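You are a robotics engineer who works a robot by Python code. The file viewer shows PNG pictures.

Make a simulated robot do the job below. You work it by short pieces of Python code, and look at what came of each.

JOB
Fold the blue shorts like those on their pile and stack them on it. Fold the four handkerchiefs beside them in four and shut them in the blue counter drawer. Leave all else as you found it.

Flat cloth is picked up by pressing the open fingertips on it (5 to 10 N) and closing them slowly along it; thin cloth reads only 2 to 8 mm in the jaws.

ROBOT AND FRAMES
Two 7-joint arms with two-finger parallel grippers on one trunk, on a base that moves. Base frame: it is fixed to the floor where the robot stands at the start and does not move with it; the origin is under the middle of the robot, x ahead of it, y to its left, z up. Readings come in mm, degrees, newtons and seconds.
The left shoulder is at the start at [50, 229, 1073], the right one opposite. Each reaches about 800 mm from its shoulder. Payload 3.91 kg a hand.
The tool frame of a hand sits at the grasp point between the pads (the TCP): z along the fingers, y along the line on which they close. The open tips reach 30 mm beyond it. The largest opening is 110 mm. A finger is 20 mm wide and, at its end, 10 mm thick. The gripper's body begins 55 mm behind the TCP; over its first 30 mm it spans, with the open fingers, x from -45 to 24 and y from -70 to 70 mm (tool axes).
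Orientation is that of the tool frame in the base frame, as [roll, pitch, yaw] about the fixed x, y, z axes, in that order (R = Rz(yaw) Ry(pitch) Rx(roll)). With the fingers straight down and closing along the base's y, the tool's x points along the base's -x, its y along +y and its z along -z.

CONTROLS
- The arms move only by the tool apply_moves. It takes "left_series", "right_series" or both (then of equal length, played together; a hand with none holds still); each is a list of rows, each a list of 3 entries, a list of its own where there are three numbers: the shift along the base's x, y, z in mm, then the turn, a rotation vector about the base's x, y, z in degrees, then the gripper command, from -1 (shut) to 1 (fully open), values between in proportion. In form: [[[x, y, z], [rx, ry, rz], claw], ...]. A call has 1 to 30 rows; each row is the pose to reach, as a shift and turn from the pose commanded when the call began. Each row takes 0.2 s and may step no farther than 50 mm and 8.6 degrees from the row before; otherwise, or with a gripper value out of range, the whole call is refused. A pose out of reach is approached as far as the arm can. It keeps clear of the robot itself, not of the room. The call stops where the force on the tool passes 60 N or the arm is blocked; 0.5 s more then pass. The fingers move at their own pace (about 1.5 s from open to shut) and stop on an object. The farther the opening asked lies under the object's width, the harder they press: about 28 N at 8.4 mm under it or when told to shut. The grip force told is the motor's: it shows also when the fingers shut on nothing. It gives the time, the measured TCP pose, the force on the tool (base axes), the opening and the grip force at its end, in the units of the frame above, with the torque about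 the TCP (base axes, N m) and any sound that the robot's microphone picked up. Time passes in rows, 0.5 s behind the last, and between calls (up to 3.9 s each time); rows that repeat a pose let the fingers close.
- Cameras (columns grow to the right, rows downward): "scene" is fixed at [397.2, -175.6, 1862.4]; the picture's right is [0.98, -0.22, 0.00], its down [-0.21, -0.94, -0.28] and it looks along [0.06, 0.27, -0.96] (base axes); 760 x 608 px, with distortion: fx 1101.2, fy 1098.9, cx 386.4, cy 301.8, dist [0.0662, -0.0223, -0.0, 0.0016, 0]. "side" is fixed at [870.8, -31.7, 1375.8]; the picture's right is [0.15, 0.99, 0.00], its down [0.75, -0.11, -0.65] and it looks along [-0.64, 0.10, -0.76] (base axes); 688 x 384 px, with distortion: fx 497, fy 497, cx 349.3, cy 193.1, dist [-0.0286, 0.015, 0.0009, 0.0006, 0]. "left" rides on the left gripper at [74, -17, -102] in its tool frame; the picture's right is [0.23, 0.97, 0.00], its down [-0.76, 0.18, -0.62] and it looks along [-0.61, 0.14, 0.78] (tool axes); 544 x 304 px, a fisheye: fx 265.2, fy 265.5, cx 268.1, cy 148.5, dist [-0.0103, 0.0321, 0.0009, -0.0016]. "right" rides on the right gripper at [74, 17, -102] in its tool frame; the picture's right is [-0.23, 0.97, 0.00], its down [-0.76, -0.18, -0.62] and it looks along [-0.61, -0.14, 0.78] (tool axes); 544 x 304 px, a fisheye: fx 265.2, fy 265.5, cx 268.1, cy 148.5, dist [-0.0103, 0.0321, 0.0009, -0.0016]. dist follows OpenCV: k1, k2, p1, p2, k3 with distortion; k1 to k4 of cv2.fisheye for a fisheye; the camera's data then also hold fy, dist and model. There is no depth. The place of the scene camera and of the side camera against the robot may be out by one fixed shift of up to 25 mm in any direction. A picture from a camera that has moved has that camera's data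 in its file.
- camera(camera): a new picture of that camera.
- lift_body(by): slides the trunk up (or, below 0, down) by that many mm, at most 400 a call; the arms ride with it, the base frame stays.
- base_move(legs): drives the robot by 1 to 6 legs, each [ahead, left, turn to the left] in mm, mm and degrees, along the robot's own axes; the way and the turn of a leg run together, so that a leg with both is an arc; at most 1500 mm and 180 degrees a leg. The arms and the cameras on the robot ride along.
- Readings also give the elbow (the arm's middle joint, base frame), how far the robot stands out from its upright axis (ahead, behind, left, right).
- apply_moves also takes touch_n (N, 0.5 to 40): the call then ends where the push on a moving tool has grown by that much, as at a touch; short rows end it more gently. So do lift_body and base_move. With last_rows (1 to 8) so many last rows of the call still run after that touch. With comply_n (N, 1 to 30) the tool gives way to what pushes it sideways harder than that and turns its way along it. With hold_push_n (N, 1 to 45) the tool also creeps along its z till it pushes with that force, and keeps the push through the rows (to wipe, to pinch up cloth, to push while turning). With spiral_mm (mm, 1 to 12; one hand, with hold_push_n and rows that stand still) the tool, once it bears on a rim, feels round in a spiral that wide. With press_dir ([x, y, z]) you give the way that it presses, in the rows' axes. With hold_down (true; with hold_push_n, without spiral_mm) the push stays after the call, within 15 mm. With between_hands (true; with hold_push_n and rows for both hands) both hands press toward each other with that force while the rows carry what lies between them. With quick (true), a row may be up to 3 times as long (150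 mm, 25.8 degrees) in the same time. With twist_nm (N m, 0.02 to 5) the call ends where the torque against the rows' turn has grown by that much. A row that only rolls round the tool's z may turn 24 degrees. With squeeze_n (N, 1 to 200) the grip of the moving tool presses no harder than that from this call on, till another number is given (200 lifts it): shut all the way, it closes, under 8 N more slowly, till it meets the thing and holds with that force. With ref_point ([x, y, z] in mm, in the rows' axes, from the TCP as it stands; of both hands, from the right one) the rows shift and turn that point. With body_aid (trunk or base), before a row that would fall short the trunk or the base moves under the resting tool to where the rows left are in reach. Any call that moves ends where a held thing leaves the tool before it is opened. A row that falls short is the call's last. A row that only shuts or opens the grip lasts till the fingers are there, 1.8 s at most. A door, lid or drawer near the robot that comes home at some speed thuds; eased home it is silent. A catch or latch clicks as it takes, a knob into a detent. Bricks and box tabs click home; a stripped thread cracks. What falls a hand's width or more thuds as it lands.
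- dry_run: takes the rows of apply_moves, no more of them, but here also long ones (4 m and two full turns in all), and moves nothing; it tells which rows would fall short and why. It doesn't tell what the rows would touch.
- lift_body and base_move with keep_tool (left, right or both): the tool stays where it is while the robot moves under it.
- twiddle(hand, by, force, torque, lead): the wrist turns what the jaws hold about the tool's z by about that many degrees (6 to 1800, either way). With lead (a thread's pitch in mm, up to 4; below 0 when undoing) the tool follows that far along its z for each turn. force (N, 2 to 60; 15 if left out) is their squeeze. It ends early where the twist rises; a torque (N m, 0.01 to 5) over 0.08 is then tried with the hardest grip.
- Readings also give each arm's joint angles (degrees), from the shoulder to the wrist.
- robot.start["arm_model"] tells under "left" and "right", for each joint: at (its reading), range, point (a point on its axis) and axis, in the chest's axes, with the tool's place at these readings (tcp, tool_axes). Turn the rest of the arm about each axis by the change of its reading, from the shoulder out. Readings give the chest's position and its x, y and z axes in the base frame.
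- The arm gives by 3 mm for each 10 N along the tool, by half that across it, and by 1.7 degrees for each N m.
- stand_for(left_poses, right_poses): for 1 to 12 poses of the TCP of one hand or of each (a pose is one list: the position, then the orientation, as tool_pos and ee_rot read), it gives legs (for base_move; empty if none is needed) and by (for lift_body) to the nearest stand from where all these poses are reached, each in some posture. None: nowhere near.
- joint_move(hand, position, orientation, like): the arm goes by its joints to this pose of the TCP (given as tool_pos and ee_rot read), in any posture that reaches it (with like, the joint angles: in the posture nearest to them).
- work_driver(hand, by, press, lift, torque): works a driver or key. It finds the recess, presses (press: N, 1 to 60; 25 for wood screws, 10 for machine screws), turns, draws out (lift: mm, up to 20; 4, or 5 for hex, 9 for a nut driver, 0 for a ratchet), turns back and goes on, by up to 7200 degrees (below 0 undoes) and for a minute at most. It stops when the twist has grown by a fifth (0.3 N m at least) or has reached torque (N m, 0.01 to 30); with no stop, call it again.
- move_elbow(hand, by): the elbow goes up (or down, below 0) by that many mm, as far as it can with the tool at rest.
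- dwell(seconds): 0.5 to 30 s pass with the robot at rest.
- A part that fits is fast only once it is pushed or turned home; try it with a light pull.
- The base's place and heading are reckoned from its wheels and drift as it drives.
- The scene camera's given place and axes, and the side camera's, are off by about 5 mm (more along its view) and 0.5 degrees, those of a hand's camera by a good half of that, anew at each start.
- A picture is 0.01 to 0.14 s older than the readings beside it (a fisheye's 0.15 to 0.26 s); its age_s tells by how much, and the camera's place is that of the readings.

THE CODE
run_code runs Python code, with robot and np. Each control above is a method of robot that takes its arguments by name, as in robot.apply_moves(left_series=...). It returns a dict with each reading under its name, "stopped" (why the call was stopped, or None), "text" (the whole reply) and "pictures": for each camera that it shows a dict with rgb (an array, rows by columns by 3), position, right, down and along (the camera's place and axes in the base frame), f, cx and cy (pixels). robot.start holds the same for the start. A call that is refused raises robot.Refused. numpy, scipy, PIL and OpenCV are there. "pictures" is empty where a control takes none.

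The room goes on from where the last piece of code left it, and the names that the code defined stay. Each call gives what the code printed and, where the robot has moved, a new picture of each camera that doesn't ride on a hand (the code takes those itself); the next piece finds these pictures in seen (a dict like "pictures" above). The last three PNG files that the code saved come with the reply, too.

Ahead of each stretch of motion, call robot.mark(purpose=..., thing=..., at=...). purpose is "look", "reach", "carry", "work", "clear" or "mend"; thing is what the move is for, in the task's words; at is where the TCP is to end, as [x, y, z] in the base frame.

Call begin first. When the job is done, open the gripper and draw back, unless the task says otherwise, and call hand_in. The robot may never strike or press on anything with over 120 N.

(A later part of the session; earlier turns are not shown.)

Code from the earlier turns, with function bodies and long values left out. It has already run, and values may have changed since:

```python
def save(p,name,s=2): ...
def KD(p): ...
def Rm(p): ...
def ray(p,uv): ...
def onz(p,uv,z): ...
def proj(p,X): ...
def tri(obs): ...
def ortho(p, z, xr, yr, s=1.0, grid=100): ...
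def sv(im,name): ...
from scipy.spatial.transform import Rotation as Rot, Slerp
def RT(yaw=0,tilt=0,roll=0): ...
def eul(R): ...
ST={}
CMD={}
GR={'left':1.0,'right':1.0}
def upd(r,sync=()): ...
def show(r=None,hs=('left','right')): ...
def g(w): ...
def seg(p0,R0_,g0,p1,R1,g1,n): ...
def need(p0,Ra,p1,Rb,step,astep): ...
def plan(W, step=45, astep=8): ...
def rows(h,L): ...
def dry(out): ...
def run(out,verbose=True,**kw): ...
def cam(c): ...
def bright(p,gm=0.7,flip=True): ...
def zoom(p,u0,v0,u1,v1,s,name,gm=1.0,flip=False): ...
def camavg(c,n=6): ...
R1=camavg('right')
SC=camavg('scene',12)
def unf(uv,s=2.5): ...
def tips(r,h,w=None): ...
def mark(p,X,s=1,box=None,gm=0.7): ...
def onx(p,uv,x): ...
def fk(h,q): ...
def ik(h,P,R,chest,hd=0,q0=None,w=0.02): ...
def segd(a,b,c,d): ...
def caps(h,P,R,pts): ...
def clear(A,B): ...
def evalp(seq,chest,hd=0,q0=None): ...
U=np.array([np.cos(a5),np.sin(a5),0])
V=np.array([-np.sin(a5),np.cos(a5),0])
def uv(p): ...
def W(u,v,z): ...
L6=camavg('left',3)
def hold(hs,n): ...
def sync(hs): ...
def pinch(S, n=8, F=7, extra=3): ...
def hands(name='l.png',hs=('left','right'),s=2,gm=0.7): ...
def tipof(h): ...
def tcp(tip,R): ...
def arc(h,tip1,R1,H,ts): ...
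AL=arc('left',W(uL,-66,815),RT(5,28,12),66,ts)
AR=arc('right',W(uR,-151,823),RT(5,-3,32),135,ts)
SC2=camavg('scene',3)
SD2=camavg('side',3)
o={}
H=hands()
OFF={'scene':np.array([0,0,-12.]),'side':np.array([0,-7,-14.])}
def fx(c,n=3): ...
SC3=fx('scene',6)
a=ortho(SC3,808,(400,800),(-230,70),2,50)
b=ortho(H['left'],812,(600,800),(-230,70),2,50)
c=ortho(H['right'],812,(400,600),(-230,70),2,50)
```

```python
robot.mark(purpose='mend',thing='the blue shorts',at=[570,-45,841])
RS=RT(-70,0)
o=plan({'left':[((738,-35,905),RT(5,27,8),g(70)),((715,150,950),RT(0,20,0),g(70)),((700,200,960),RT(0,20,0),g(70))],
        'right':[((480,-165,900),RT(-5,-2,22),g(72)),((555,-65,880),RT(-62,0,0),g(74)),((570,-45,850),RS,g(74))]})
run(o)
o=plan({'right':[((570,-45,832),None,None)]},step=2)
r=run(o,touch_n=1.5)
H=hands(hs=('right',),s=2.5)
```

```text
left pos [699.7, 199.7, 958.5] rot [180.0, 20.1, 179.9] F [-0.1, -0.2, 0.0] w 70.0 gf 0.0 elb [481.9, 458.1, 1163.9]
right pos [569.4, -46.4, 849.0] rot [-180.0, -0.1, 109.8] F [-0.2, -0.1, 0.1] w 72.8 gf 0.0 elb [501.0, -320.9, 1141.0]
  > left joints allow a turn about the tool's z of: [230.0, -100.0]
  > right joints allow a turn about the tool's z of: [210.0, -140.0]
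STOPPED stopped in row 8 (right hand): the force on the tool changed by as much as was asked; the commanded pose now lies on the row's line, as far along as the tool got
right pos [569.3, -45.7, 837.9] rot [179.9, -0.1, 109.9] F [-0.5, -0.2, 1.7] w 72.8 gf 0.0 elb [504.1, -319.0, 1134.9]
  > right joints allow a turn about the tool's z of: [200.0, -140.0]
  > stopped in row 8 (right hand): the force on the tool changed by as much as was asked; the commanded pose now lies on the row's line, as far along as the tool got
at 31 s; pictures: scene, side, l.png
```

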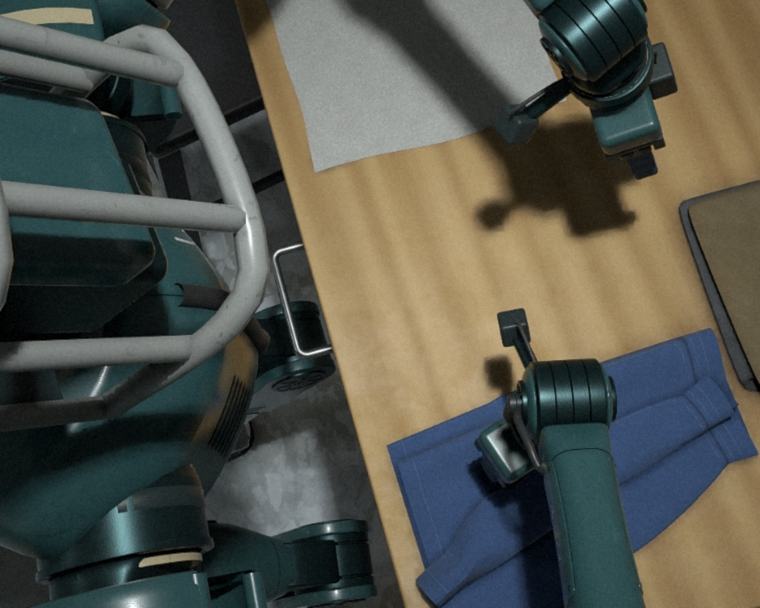

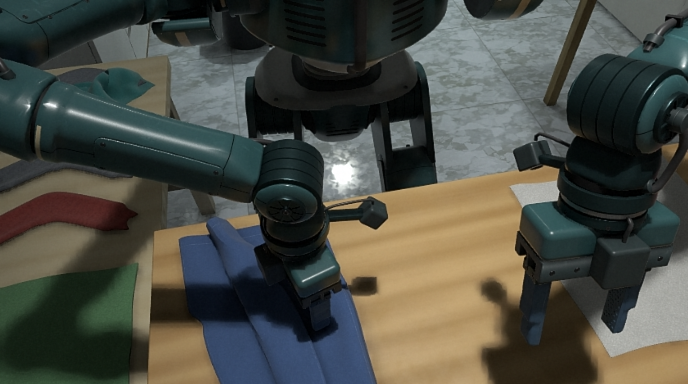

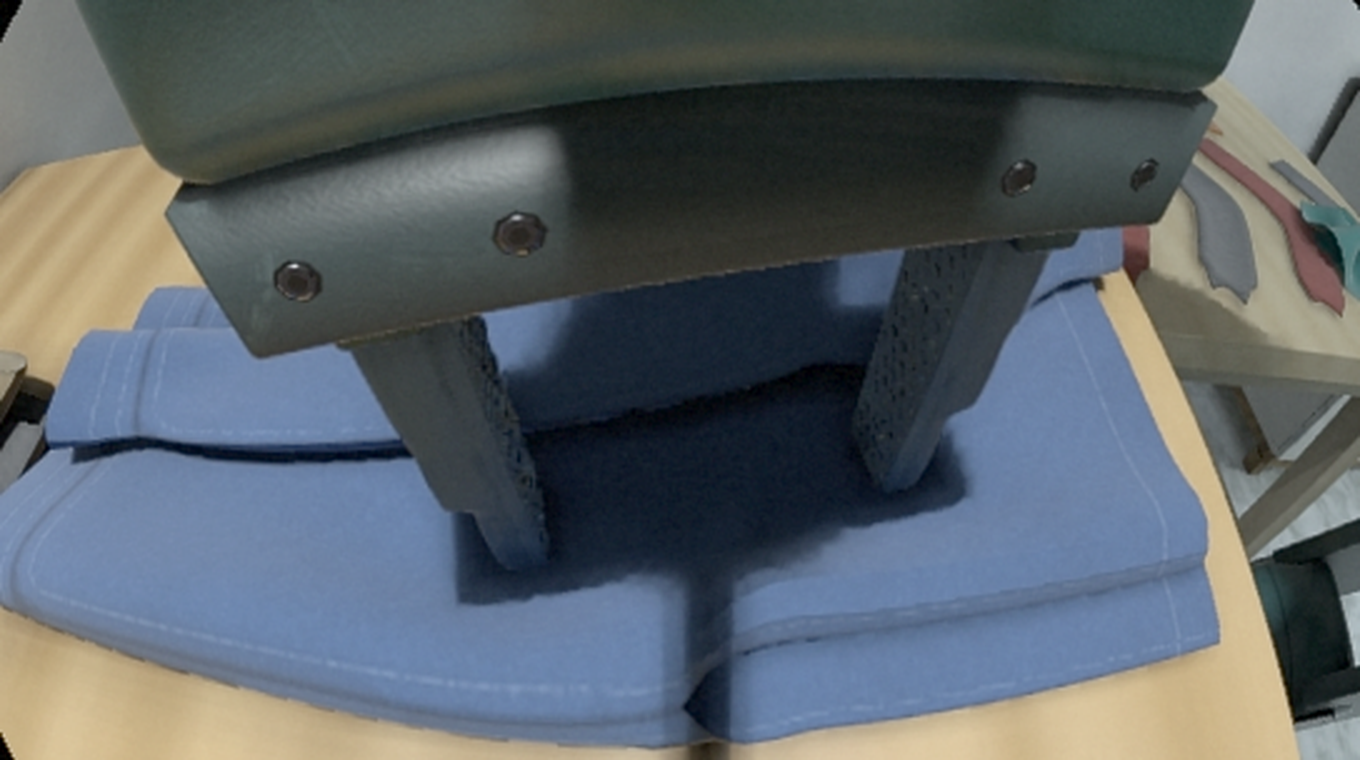

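```python
d=np.array([np.sin(np.radians(18)),-np.cos(np.radians(18)),0]); p0=np.array([569.3,-45.7,842.0])
robot.mark(purpose='mend',thing='the blue shorts',at=list(p0+d*160))
o=plan({'right':[(p0,RS,None),(p0+d*80,None,None)]},step=[5,12])
run(o)
H=hands(hs=('right',),s=2.5)
```

```text
right pos [593.9, -122.5, 841.5] rot [-179.7, 0.2, 110.0] F [-0.2, 0.1, 0.3] w 72.8 gf 0.1 elb [465.0, -375.1, 1129.9]
  > right joints allow a turn about the tool's z of: [220.0, -130.0]
at 33 s; pictures: scene, side, l.png
```

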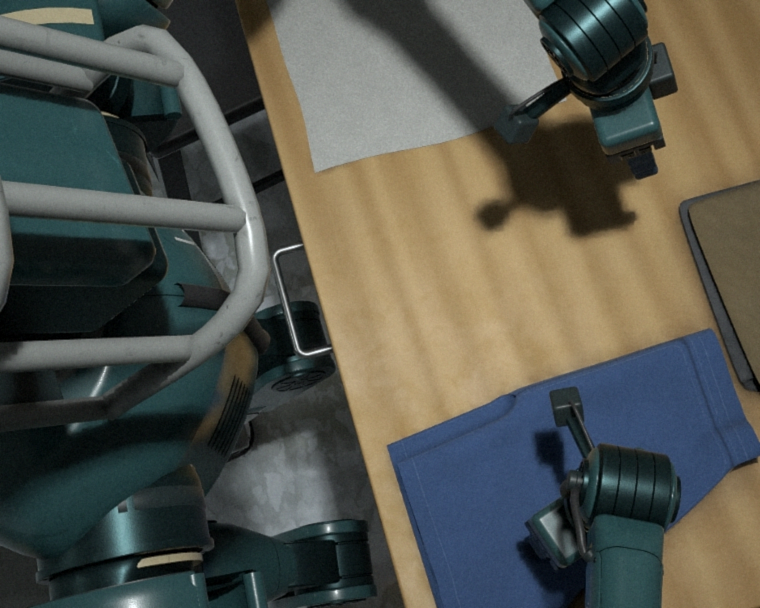

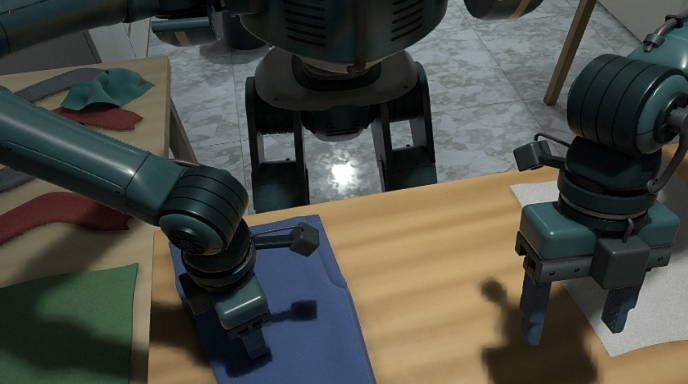

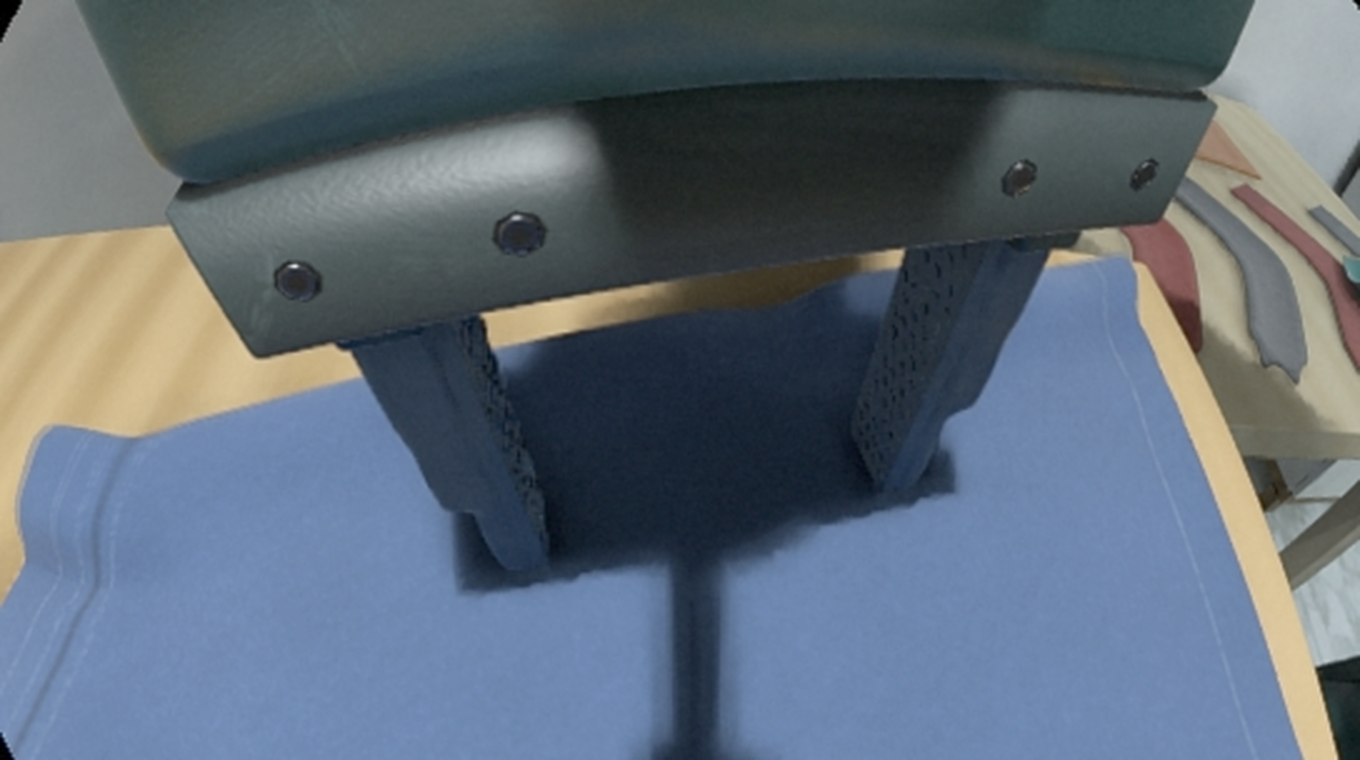

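```python
L7=camavg('left',4); SC4=fx('scene',4)
R1c=dict(R1)
a=ortho(L7,822,(740,1040),(-100,220),2,50); b=ortho(R1,822,(740,1040),(-100,220),2,50); c=ortho(SC4,822,(740,1040),(-100,220),2,50)
sv((255*(np.hstack([a,b,c])/255.)**0.7).astype(np.uint8),'a.png')
save(bright(L7),'l.png',2)
print('khaki near-left',tri([(SC,(690,210)),(L6,unf((532,358),2))]), 'with offset',tri([(SC4,(690,210)),(L6,unf((532,358),2))]))
def RG(yaw,fwd,lean,head=5):
    # closing along U; lean>0: wrist toward +y; fwd>0: fingers point ahead
    return Rot.from_euler('z',head,degrees=True)*Rot.from_euler('y',-fwd,degrees=True)*Rot.from_euler('x',-lean,degrees=True)*RT(yaw)
chest=ST['chest position']; q0={h:ST[h+'_joint angles'] for h in('left','right')}
for yl,yr in((-90,-90),(-90,90)):
    print(yl,yr)
    seq=[]
    for tl,tr,f in [(W(30,-35,808),W(30,-175,808),0),(W(30,-35,980),W(30,-175,980),20),((955,135,975),(967,-5,975),50),((815,125,845),(827,-15,845),50)]:
        Rl=RG(yl,f,10);Rr=RG(yr,f,-12); seq.append({'left':(tcp(tl,Rl),Rl),'right':(tcp(tr,Rr),Rr)})
    evalp(seq,chest,0,q0)
```

```text
khaki near-left (array([786.4, 153. , 809.1]), [4.0, 4.0]) with offset (array([780.5, 149.7, 813.1]), [5.6, 5.6])
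-90 -90
l e=   0 q=[  93    8 -103   95   92  -68    1] elb=[ 547  313 1088] r e=   0 q=[ 104   57 -116  112  -80   65  -45] elb=[ 419 -421 1109]  clear 41
l e=   0 q=[115   9 -93 105  92 -79  11] elb=[ 520  315 1202] r e=   0 q=[ 123   67 -104  125  -79   74  -39] elb=[ 357 -449 1145]  clear 41
l e=   0 q=[ 102   12 -107   53   74  -45  -35] elb=[ 540  331 1130] r e=   0 q=[  99   11 -104   44  -90   38  -61] elb=[ 543 -209 1119]  clear 42
l e=   0 q=[  90   27 -106   95   35  -57    3] elb=[ 523  410 1069] r e=   0 q=[  83   33  -97   93 -141   46  -18] elb=[ 506 -323 1038]  clear 42
-90 90
l e=   0 q=[  93    8 -103   95   92  -68    1] elb=[ 547  313 1088] r e=  90 q=[ 122   41 -145  130 -114   44 -170] elb=[ 450 -367 1189]  clear 68
l e=   0 q=[115   9 -93 105  92 -79  11] elb=[ 520  315 1202] r e=  89 q=[ 154   45 -145  141 -105   48 -170] elb=[ 351 -383 1272]  clear 59
l e=   0 q=[ 102   12 -107   53   74  -45  -35] elb=[ 540  331 1130] r e=  46 q=[ 115    7 -145   63 -123   10 -170] elb=[ 525 -198 1191]  clear 82
l e=   0 q=[  90   27 -106   95   35  -57    3] elb=[ 523  410 1069] r e=   0 q=[ 110   20 -137   93 -145   28 -159] elb=[ 520 -265 1164]  clear 82
at 34 s; pictures: a.png, l.png
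```

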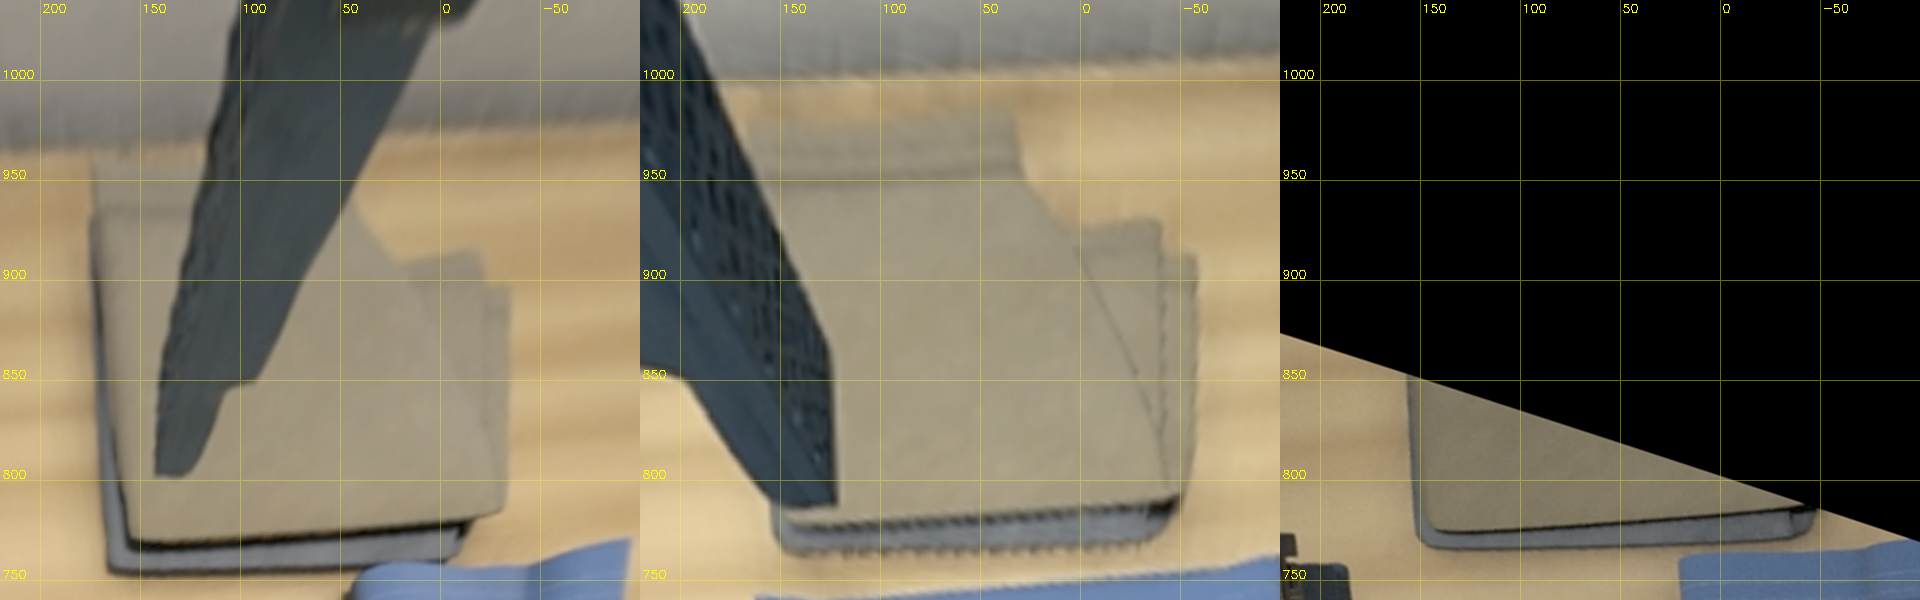

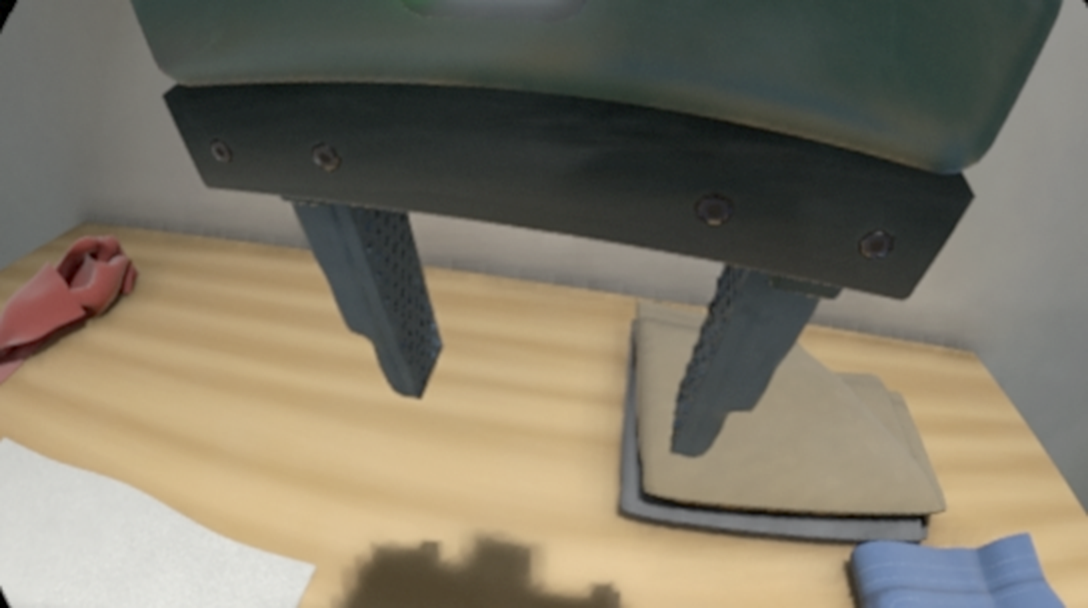

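```python
Rl=RG(-90,0,10);Rr=RG(-90,0,-12)
robot.mark(purpose='reach',thing='the blue shorts',at=list(W(27,-38,838)))
o=plan({'left':[(tcp(W(40,10,870),RG(-70,3,10)),RG(-70,3,10),g(88)),(tcp(W(27,-38,838),Rl),Rl,g(88)),(tcp(W(27,-38,818),Rl),Rl,None)],
        'right':[(tcp(W(27,-180,840),Rr),Rr,g(88)),(tcp(W(27,-178,838),Rr),Rr,g(88)),(tcp(W(27,-178,821),Rr),Rr,None)]},step=[45,30,10])
dry(o)
run(o,verbose=False)
r=run(hold(('left','right'),6),hold_push_n=9,press_dir=[0,0,-1]); sync(('left','right'))
print(r['left_moment'],r['right_moment'])
H=hands()
```

```text
every row is in reach
left pos [586.6, -15.0, 831.1] rot [179.5, 10.3, 95.0] F [0.0, 0.9, 10.1] w 87.9 gf 0.0 elb [547.9, 309.1, 1085.1]
right pos [600.2, -165.8, 836.5] rot [-179.8, -11.5, 95.3] F [0.9, -1.6, 8.8] w 87.9 gf 0.1 elb [417.0, -422.0, 1109.0]
  > left joints allow a turn about the tool's z of: [170.0, -170.0]
  > right joints allow a turn about the tool's z of: [220.0, -120.0]
[0.1, -0.02, 0.05] [-0.14, 0.46, 0.09]
at 39 s; pictures: scene, side, l.png
```

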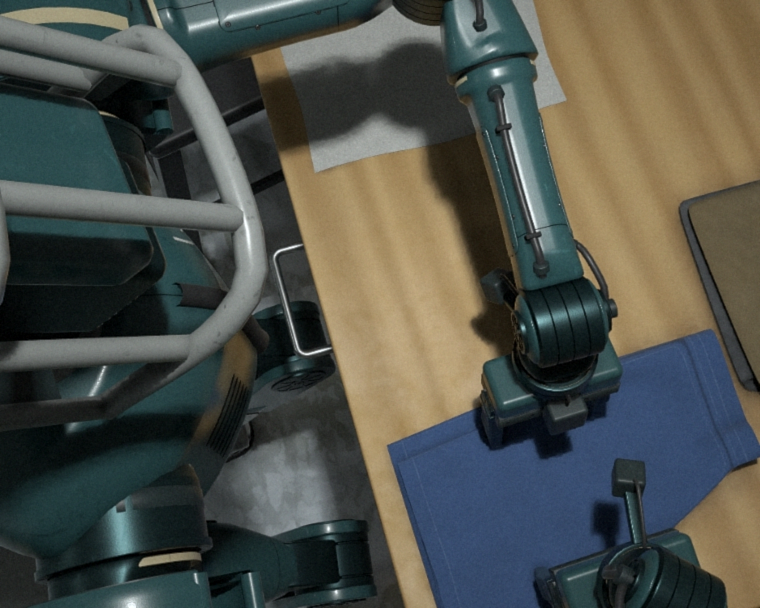

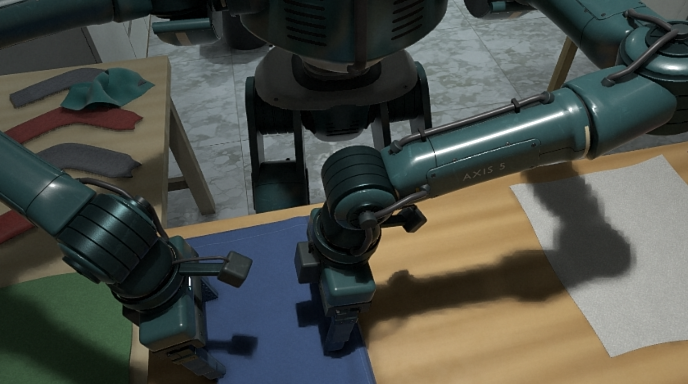

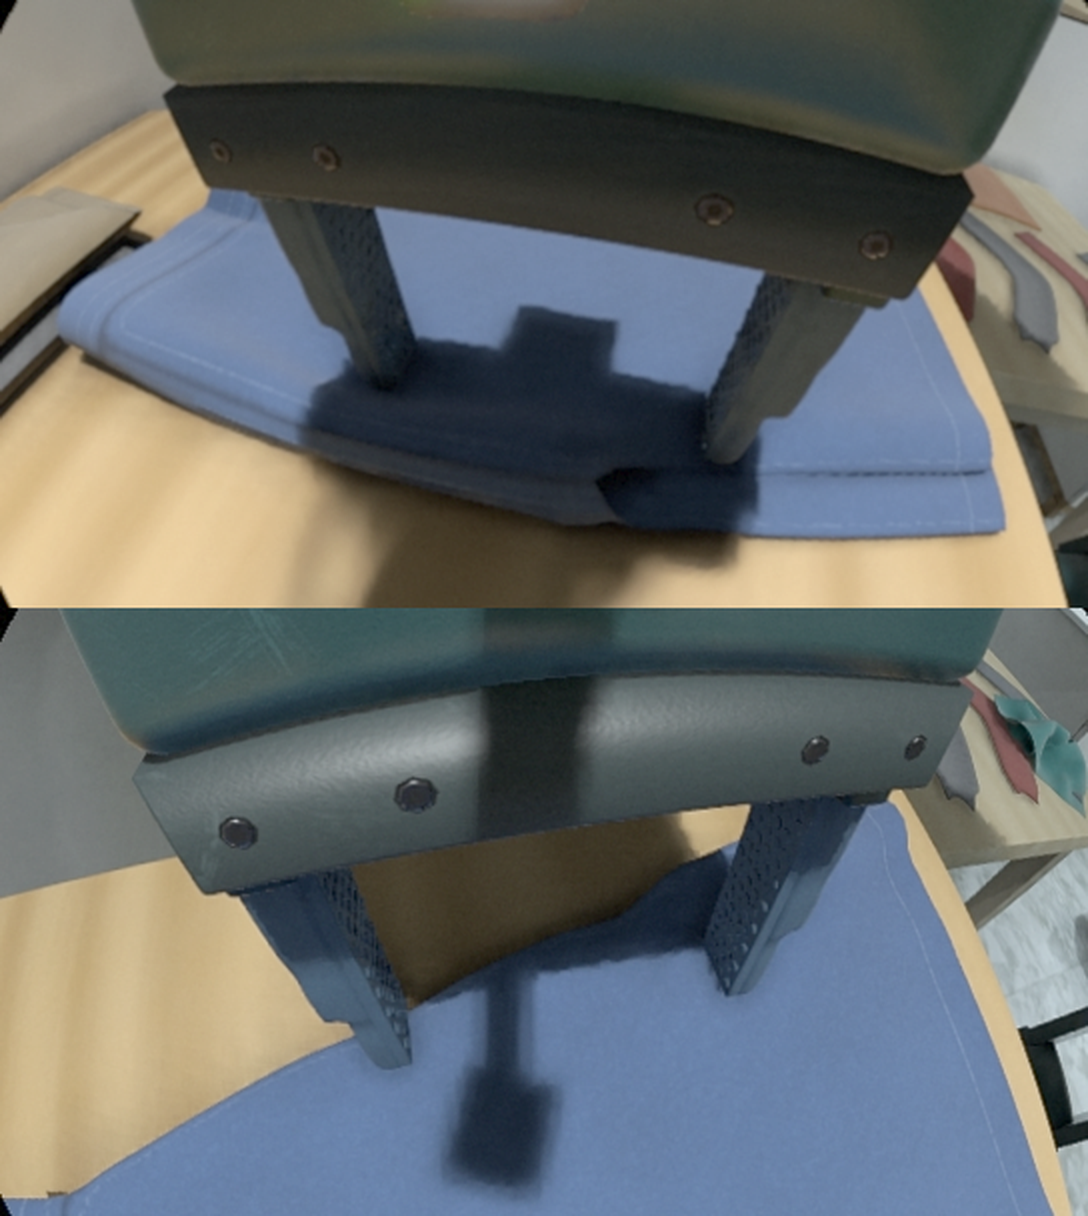

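```python
p=CMD['right'][0]
o={'right':[(p+V*3+[0,0,9],Rr,GR['right']),(p+V*15+[0,0,9],Rr,GR['right']),(p+V*15+[0,0,3],Rr,GR['right'])]}
run(o,verbose=False)
r=run(hold(('left','right'),4),hold_push_n=9,press_dir=[0,0,-1]); sync(('left','right'))
print(r['left_moment'],r['right_moment'])
def pinch(S,n=8,F=7,extra=3,wend=14):
    o={}
    for h in S:
        w0=(GR[h]+1)*55; p,R=CMD[h]; L=[]
        for i in range(1,n+1):
            t=i/n; w=w0+(wend-w0)*t; L.append((p+np.array(S[h],float)*(w0-w)/(w0-5),R,g(w)))
        o[h]=L+[(p+np.array(S[h],float),R,-1.0)]*extra
    r=run(o,hold_push_n=F,press_dir=[0,0,-1]); sync(tuple(S)); return r
if abs(r['right_moment'][1])<0.38:
    robot.mark(purpose='work',thing='the blue shorts',at=list(CMD['left'][0]))
    pinch({'left':np.zeros(3),'right':np.zeros(3)},n=9,F=9,wend=25)
H=hands()
```

```text
left pos [586.6, -15.0, 831.2] rot [179.6, 10.3, 95.0] F [0.1, 0.9, 8.5] w 87.9 gf 0.1 elb [547.9, 309.1, 1085.1]
right pos [598.6, -150.9, 837.0] rot [179.9, -11.8, 95.3] F [-1.4, -2.0, 11.2] w 87.9 gf 0.1 elb [425.0, -416.1, 1109.0]
  > left joints allow a turn about the tool's z of: [170.0, -170.0]
  > right joints allow a turn about the tool's z of: [220.0, -130.0]
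[0.07, -0.03, 0.04] [-0.08, 0.1, 0.04]
left pos [586.5, -15.9, 831.3] rot [179.6, 10.5, 95.2] F [-0.1, -0.6, 9.7] w 8.4 gf 21.4 elb [548.0, 308.9, 1084.1]
right pos [599.0, -150.1, 837.4] rot [179.6, -12.0, 95.2] F [1.1, 0.1, 9.0] w 9.5 gf 27.9 elb [423.8, -417.1, 1107.9]
  > left joints allow a turn about the tool's z of: [170.0, -170.0]
  > right joints allow a turn about the tool's z of: [220.0, -130.0]
at 46 s; pictures: scene, side, l.png
```

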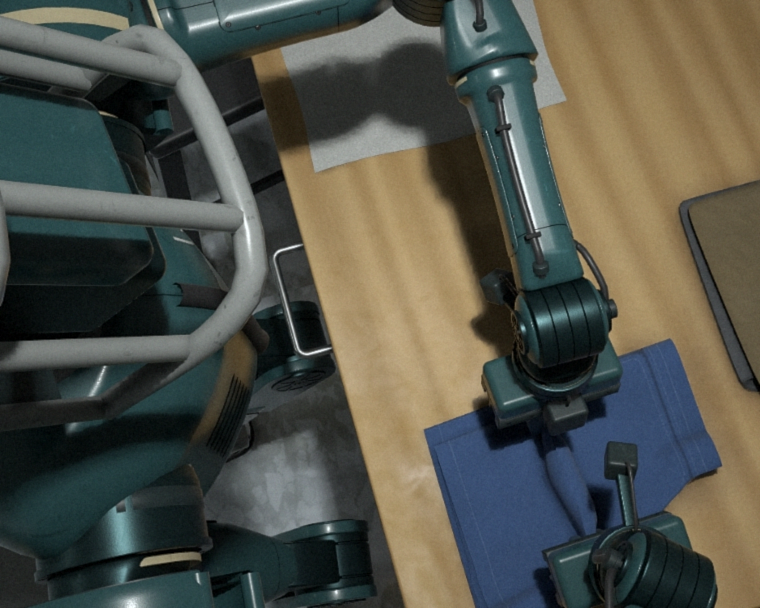

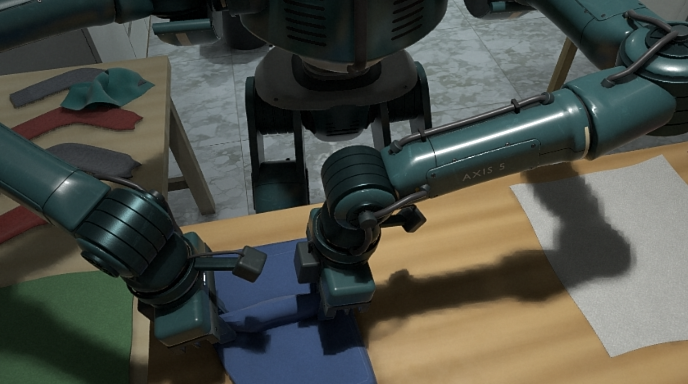

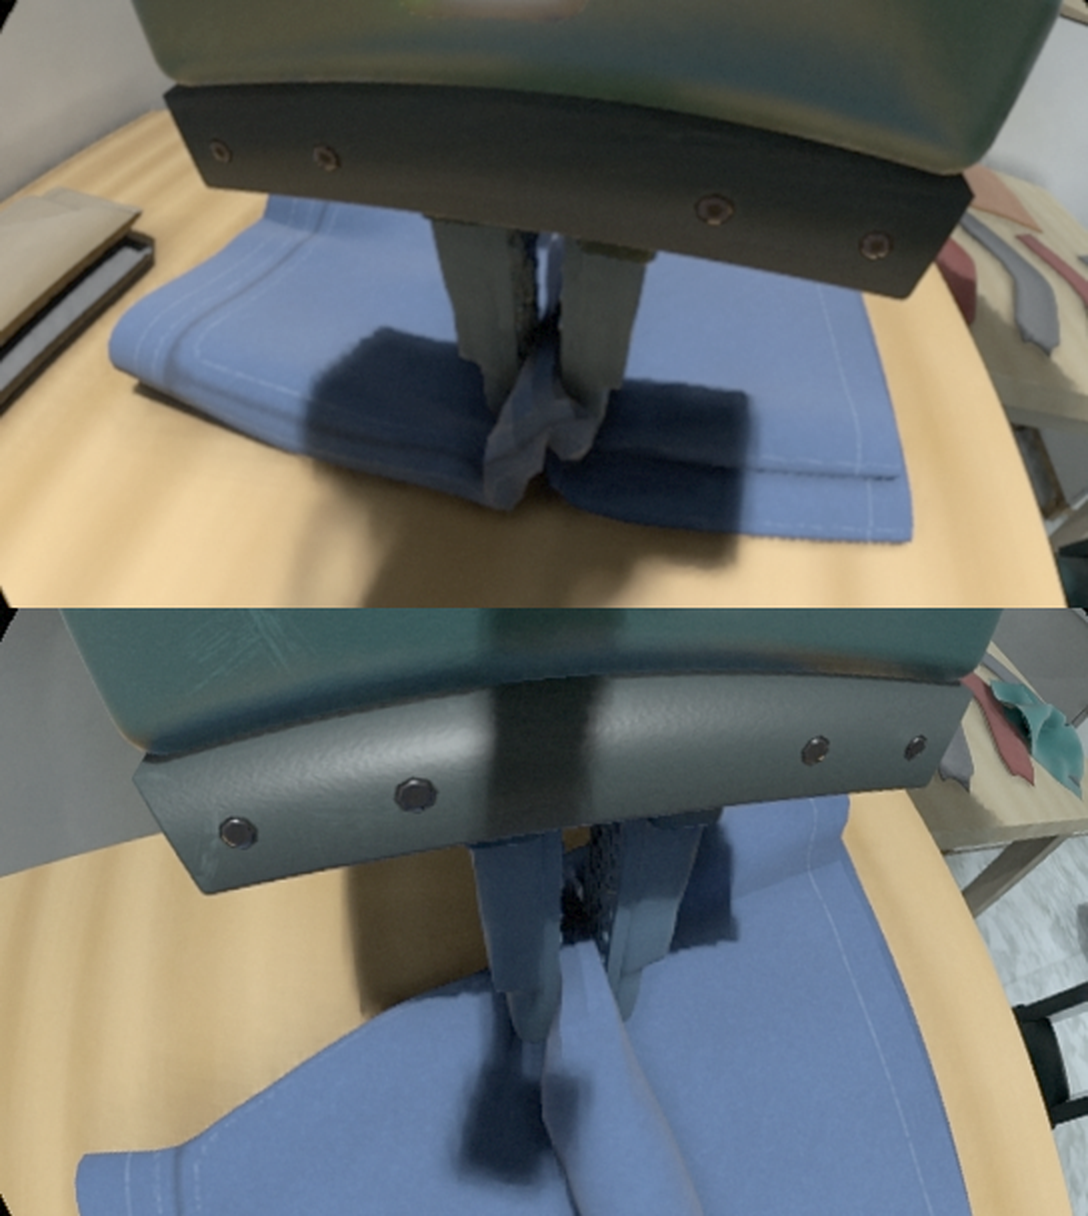

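```python
tl=tipof('left');tr=tipof('right');print(tl,tr,uv(tl),uv(tr))
robot.mark(purpose='carry',thing='the blue shorts',at=[830,130,860])
def both(tl,tr,f,gl=None):
    Rl=RG(-90,f,10);Rr=RG(-90,f,-12); return (tcp(tl,Rl),Rl,gl),(tcp(tr,Rr),Rr,gl)
def WP(L): 
    b=[both(*x) for x in L]; return {'left':[x[0] for x in b],'right':[x[1] for x in b]}
dz=np.array([0,0,1.])
o=plan(WP([(tl+dz*60,tr+dz*60,0),(tl+dz*170+U*10,tr+dz*170+U*10,8),(tl+dz*195+U*120+V*70,tr+dz*195+U*120+V*70,22)]),step=[20,25,30])
run(o)
H=hands()
```

```text
[586.96903308 -20.99962182 798.84576741] [ 598.29137906 -143.90138428  805.35557198] (np.float64(26.7), np.float64(-39.0)) (np.float64(27.2), np.float64(-162.4))
left pos [689.4, 64.1, 1019.5] rot [157.9, 9.1, 91.0] F [-0.2, -0.5, -1.0] w 7.8 gf 21.0 elb [517.9, 374.0, 1178.0]
right pos [701.5, -71.3, 1026.0] rot [157.7, -10.7, 99.7] F [-0.1, 0.3, -1.2] w 9.0 gf 27.5 elb [458.8, -358.2, 1185.1]
  > left joints allow a turn about the tool's z of: [160.0, -180.0]
  > right joints allow a turn about the tool's z of: [230.0, -130.0]
at 49 s; pictures: scene, side, l.png
```

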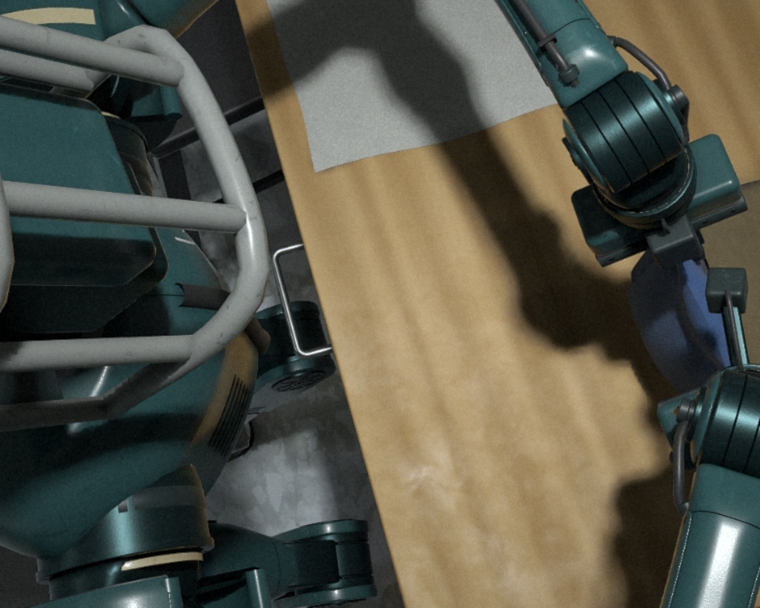

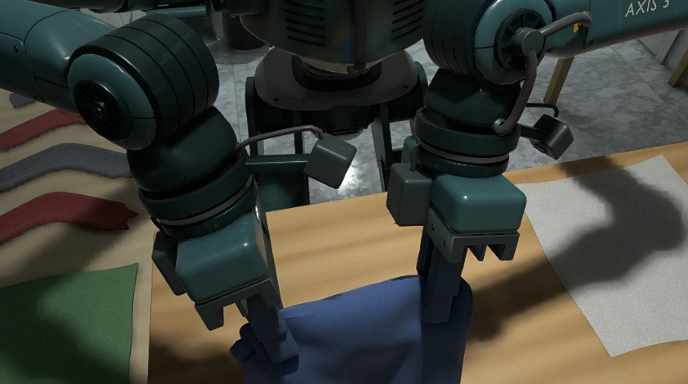

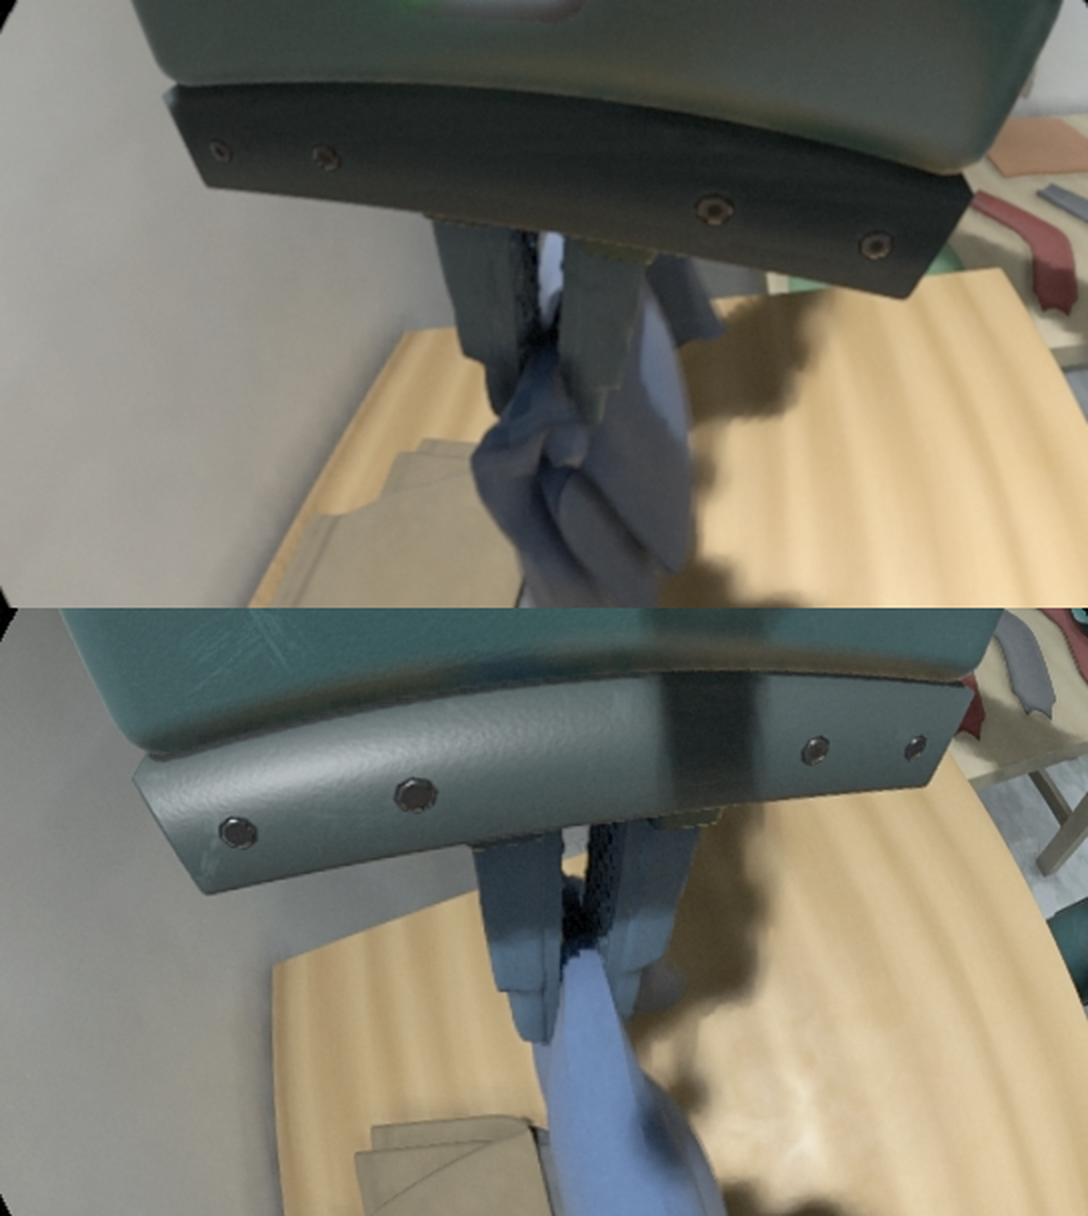

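```python
a2=np.radians(4.5);U2=np.array([np.cos(a2),np.sin(a2),0]);V2=np.array([-np.sin(a2),np.cos(a2),0]);O2=np.array([782.,151,0])
def PL(u,z,f,gl=None): return (O2+U2*u-V2*27+[0,0,z-2],O2+U2*u-V2*153+[0,0,z+3],f,gl)
o1=plan(WP([PL(120,1000,45),PL(186,982,54)]),step=[35,20])
oall=plan(WP([PL(120,1000,45),PL(186,982,54),PL(182,960,54),PL(160,930,52),PL(110,895,50),PL(70,860,48),PL(42,835,46)]),step=[35,20,12,12,15,15,12])
r=dry(oall)
if 'every row' in r['text']:
    robot.mark(purpose='carry',thing='the blue shorts',at=list(oall['left'][-1][0]))
    n=len(o1['left'])+6
    run({h:oall[h][:n] for h in oall}); rest={h:oall[h][n:] for h in oall}
    H=hands()
```

```text
every row is in reach
left pos [920.2, 139.9, 944.3] rot [127.3, 6.0, 86.9] F [0.1, -0.7, -0.6] w 7.6 gf 20.2 elb [540.9, 351.1, 1100.0]
right pos [930.8, 1.3, 949.2] rot [127.4, -7.2, 104.7] F [-0.4, -0.2, -1.3] w 9.0 gf 27.1 elb [542.9, -220.1, 1104.1]
  > left joints allow a turn about the tool's z of: [160.0, -260.0]
  > right joints allow a turn about the tool's z of: [230.0, -120.0]
at 56 s; pictures: scene, side, l.png
```

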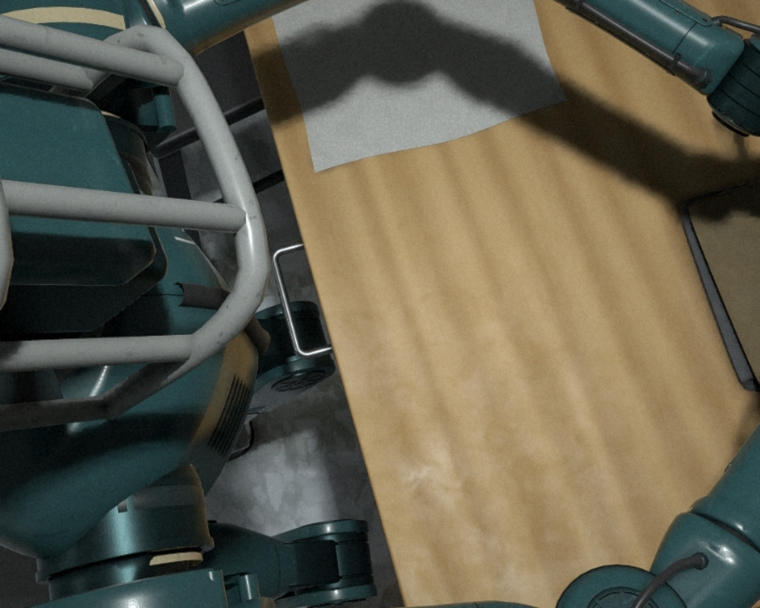

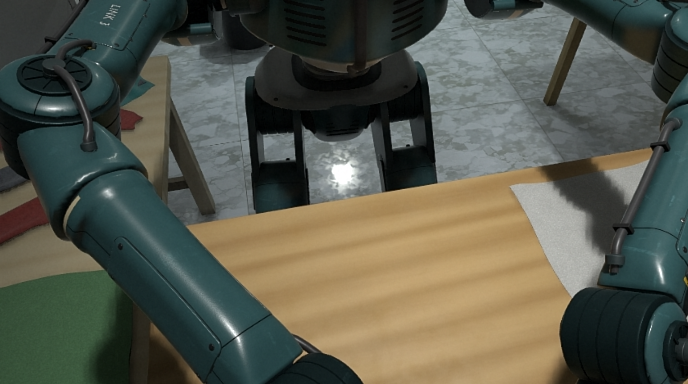

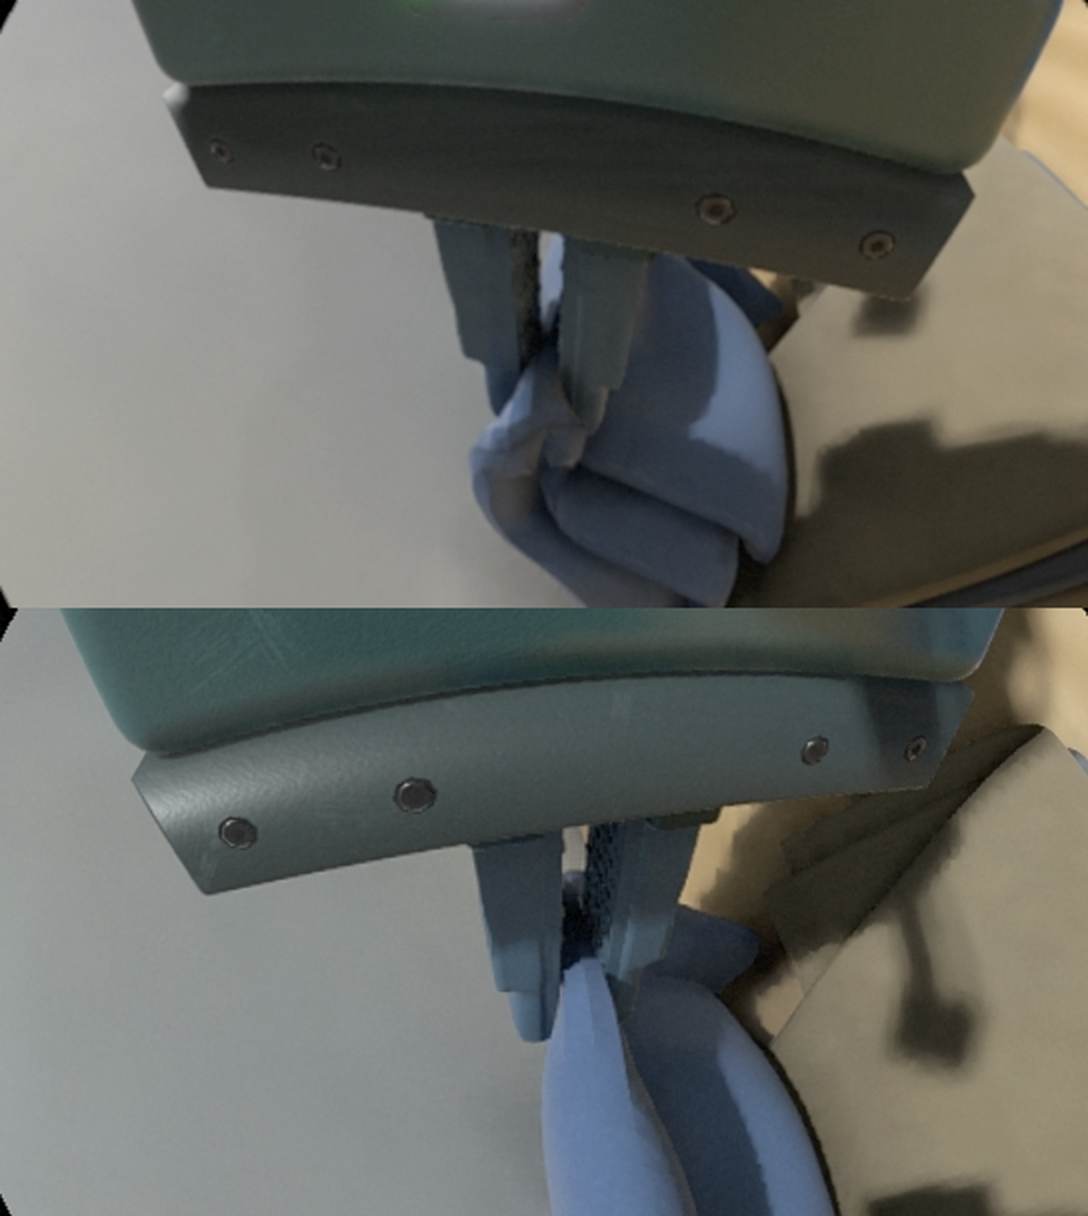

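```python
run(rest)
H=hands()
a=ortho(H['left'],825,(740,1040),(-100,220),2,50); b=ortho(H['right'],825,(740,1040),(-100,220),2,50); c=ortho(fx('scene'),825,(740,1040),(-100,220),2,50)
sv((255*(np.hstack([a,b,c])/255.)**0.7).astype(np.uint8),'a.png')
```

```text
left pos [804.5, 130.7, 854.2] rot [132.9, 6.9, 87.6] F [0.7, -1.5, 2.9] w 7.8 gf 20.1 elb [527.0, 403.1, 1072.0]
right pos [815.7, -7.5, 861.8] rot [132.8, -7.9, 103.5] F [1.5, 0.3, 6.5] w 8.7 gf 26.6 elb [524.1, -290.0, 1090.9]
  > left joints allow a turn about the tool's z of: [200.0, -250.0]
  > right joints allow a turn about the tool's z of: [240.0, -190.0]
at 59 s; pictures: scene, side, l.png, a.png
```

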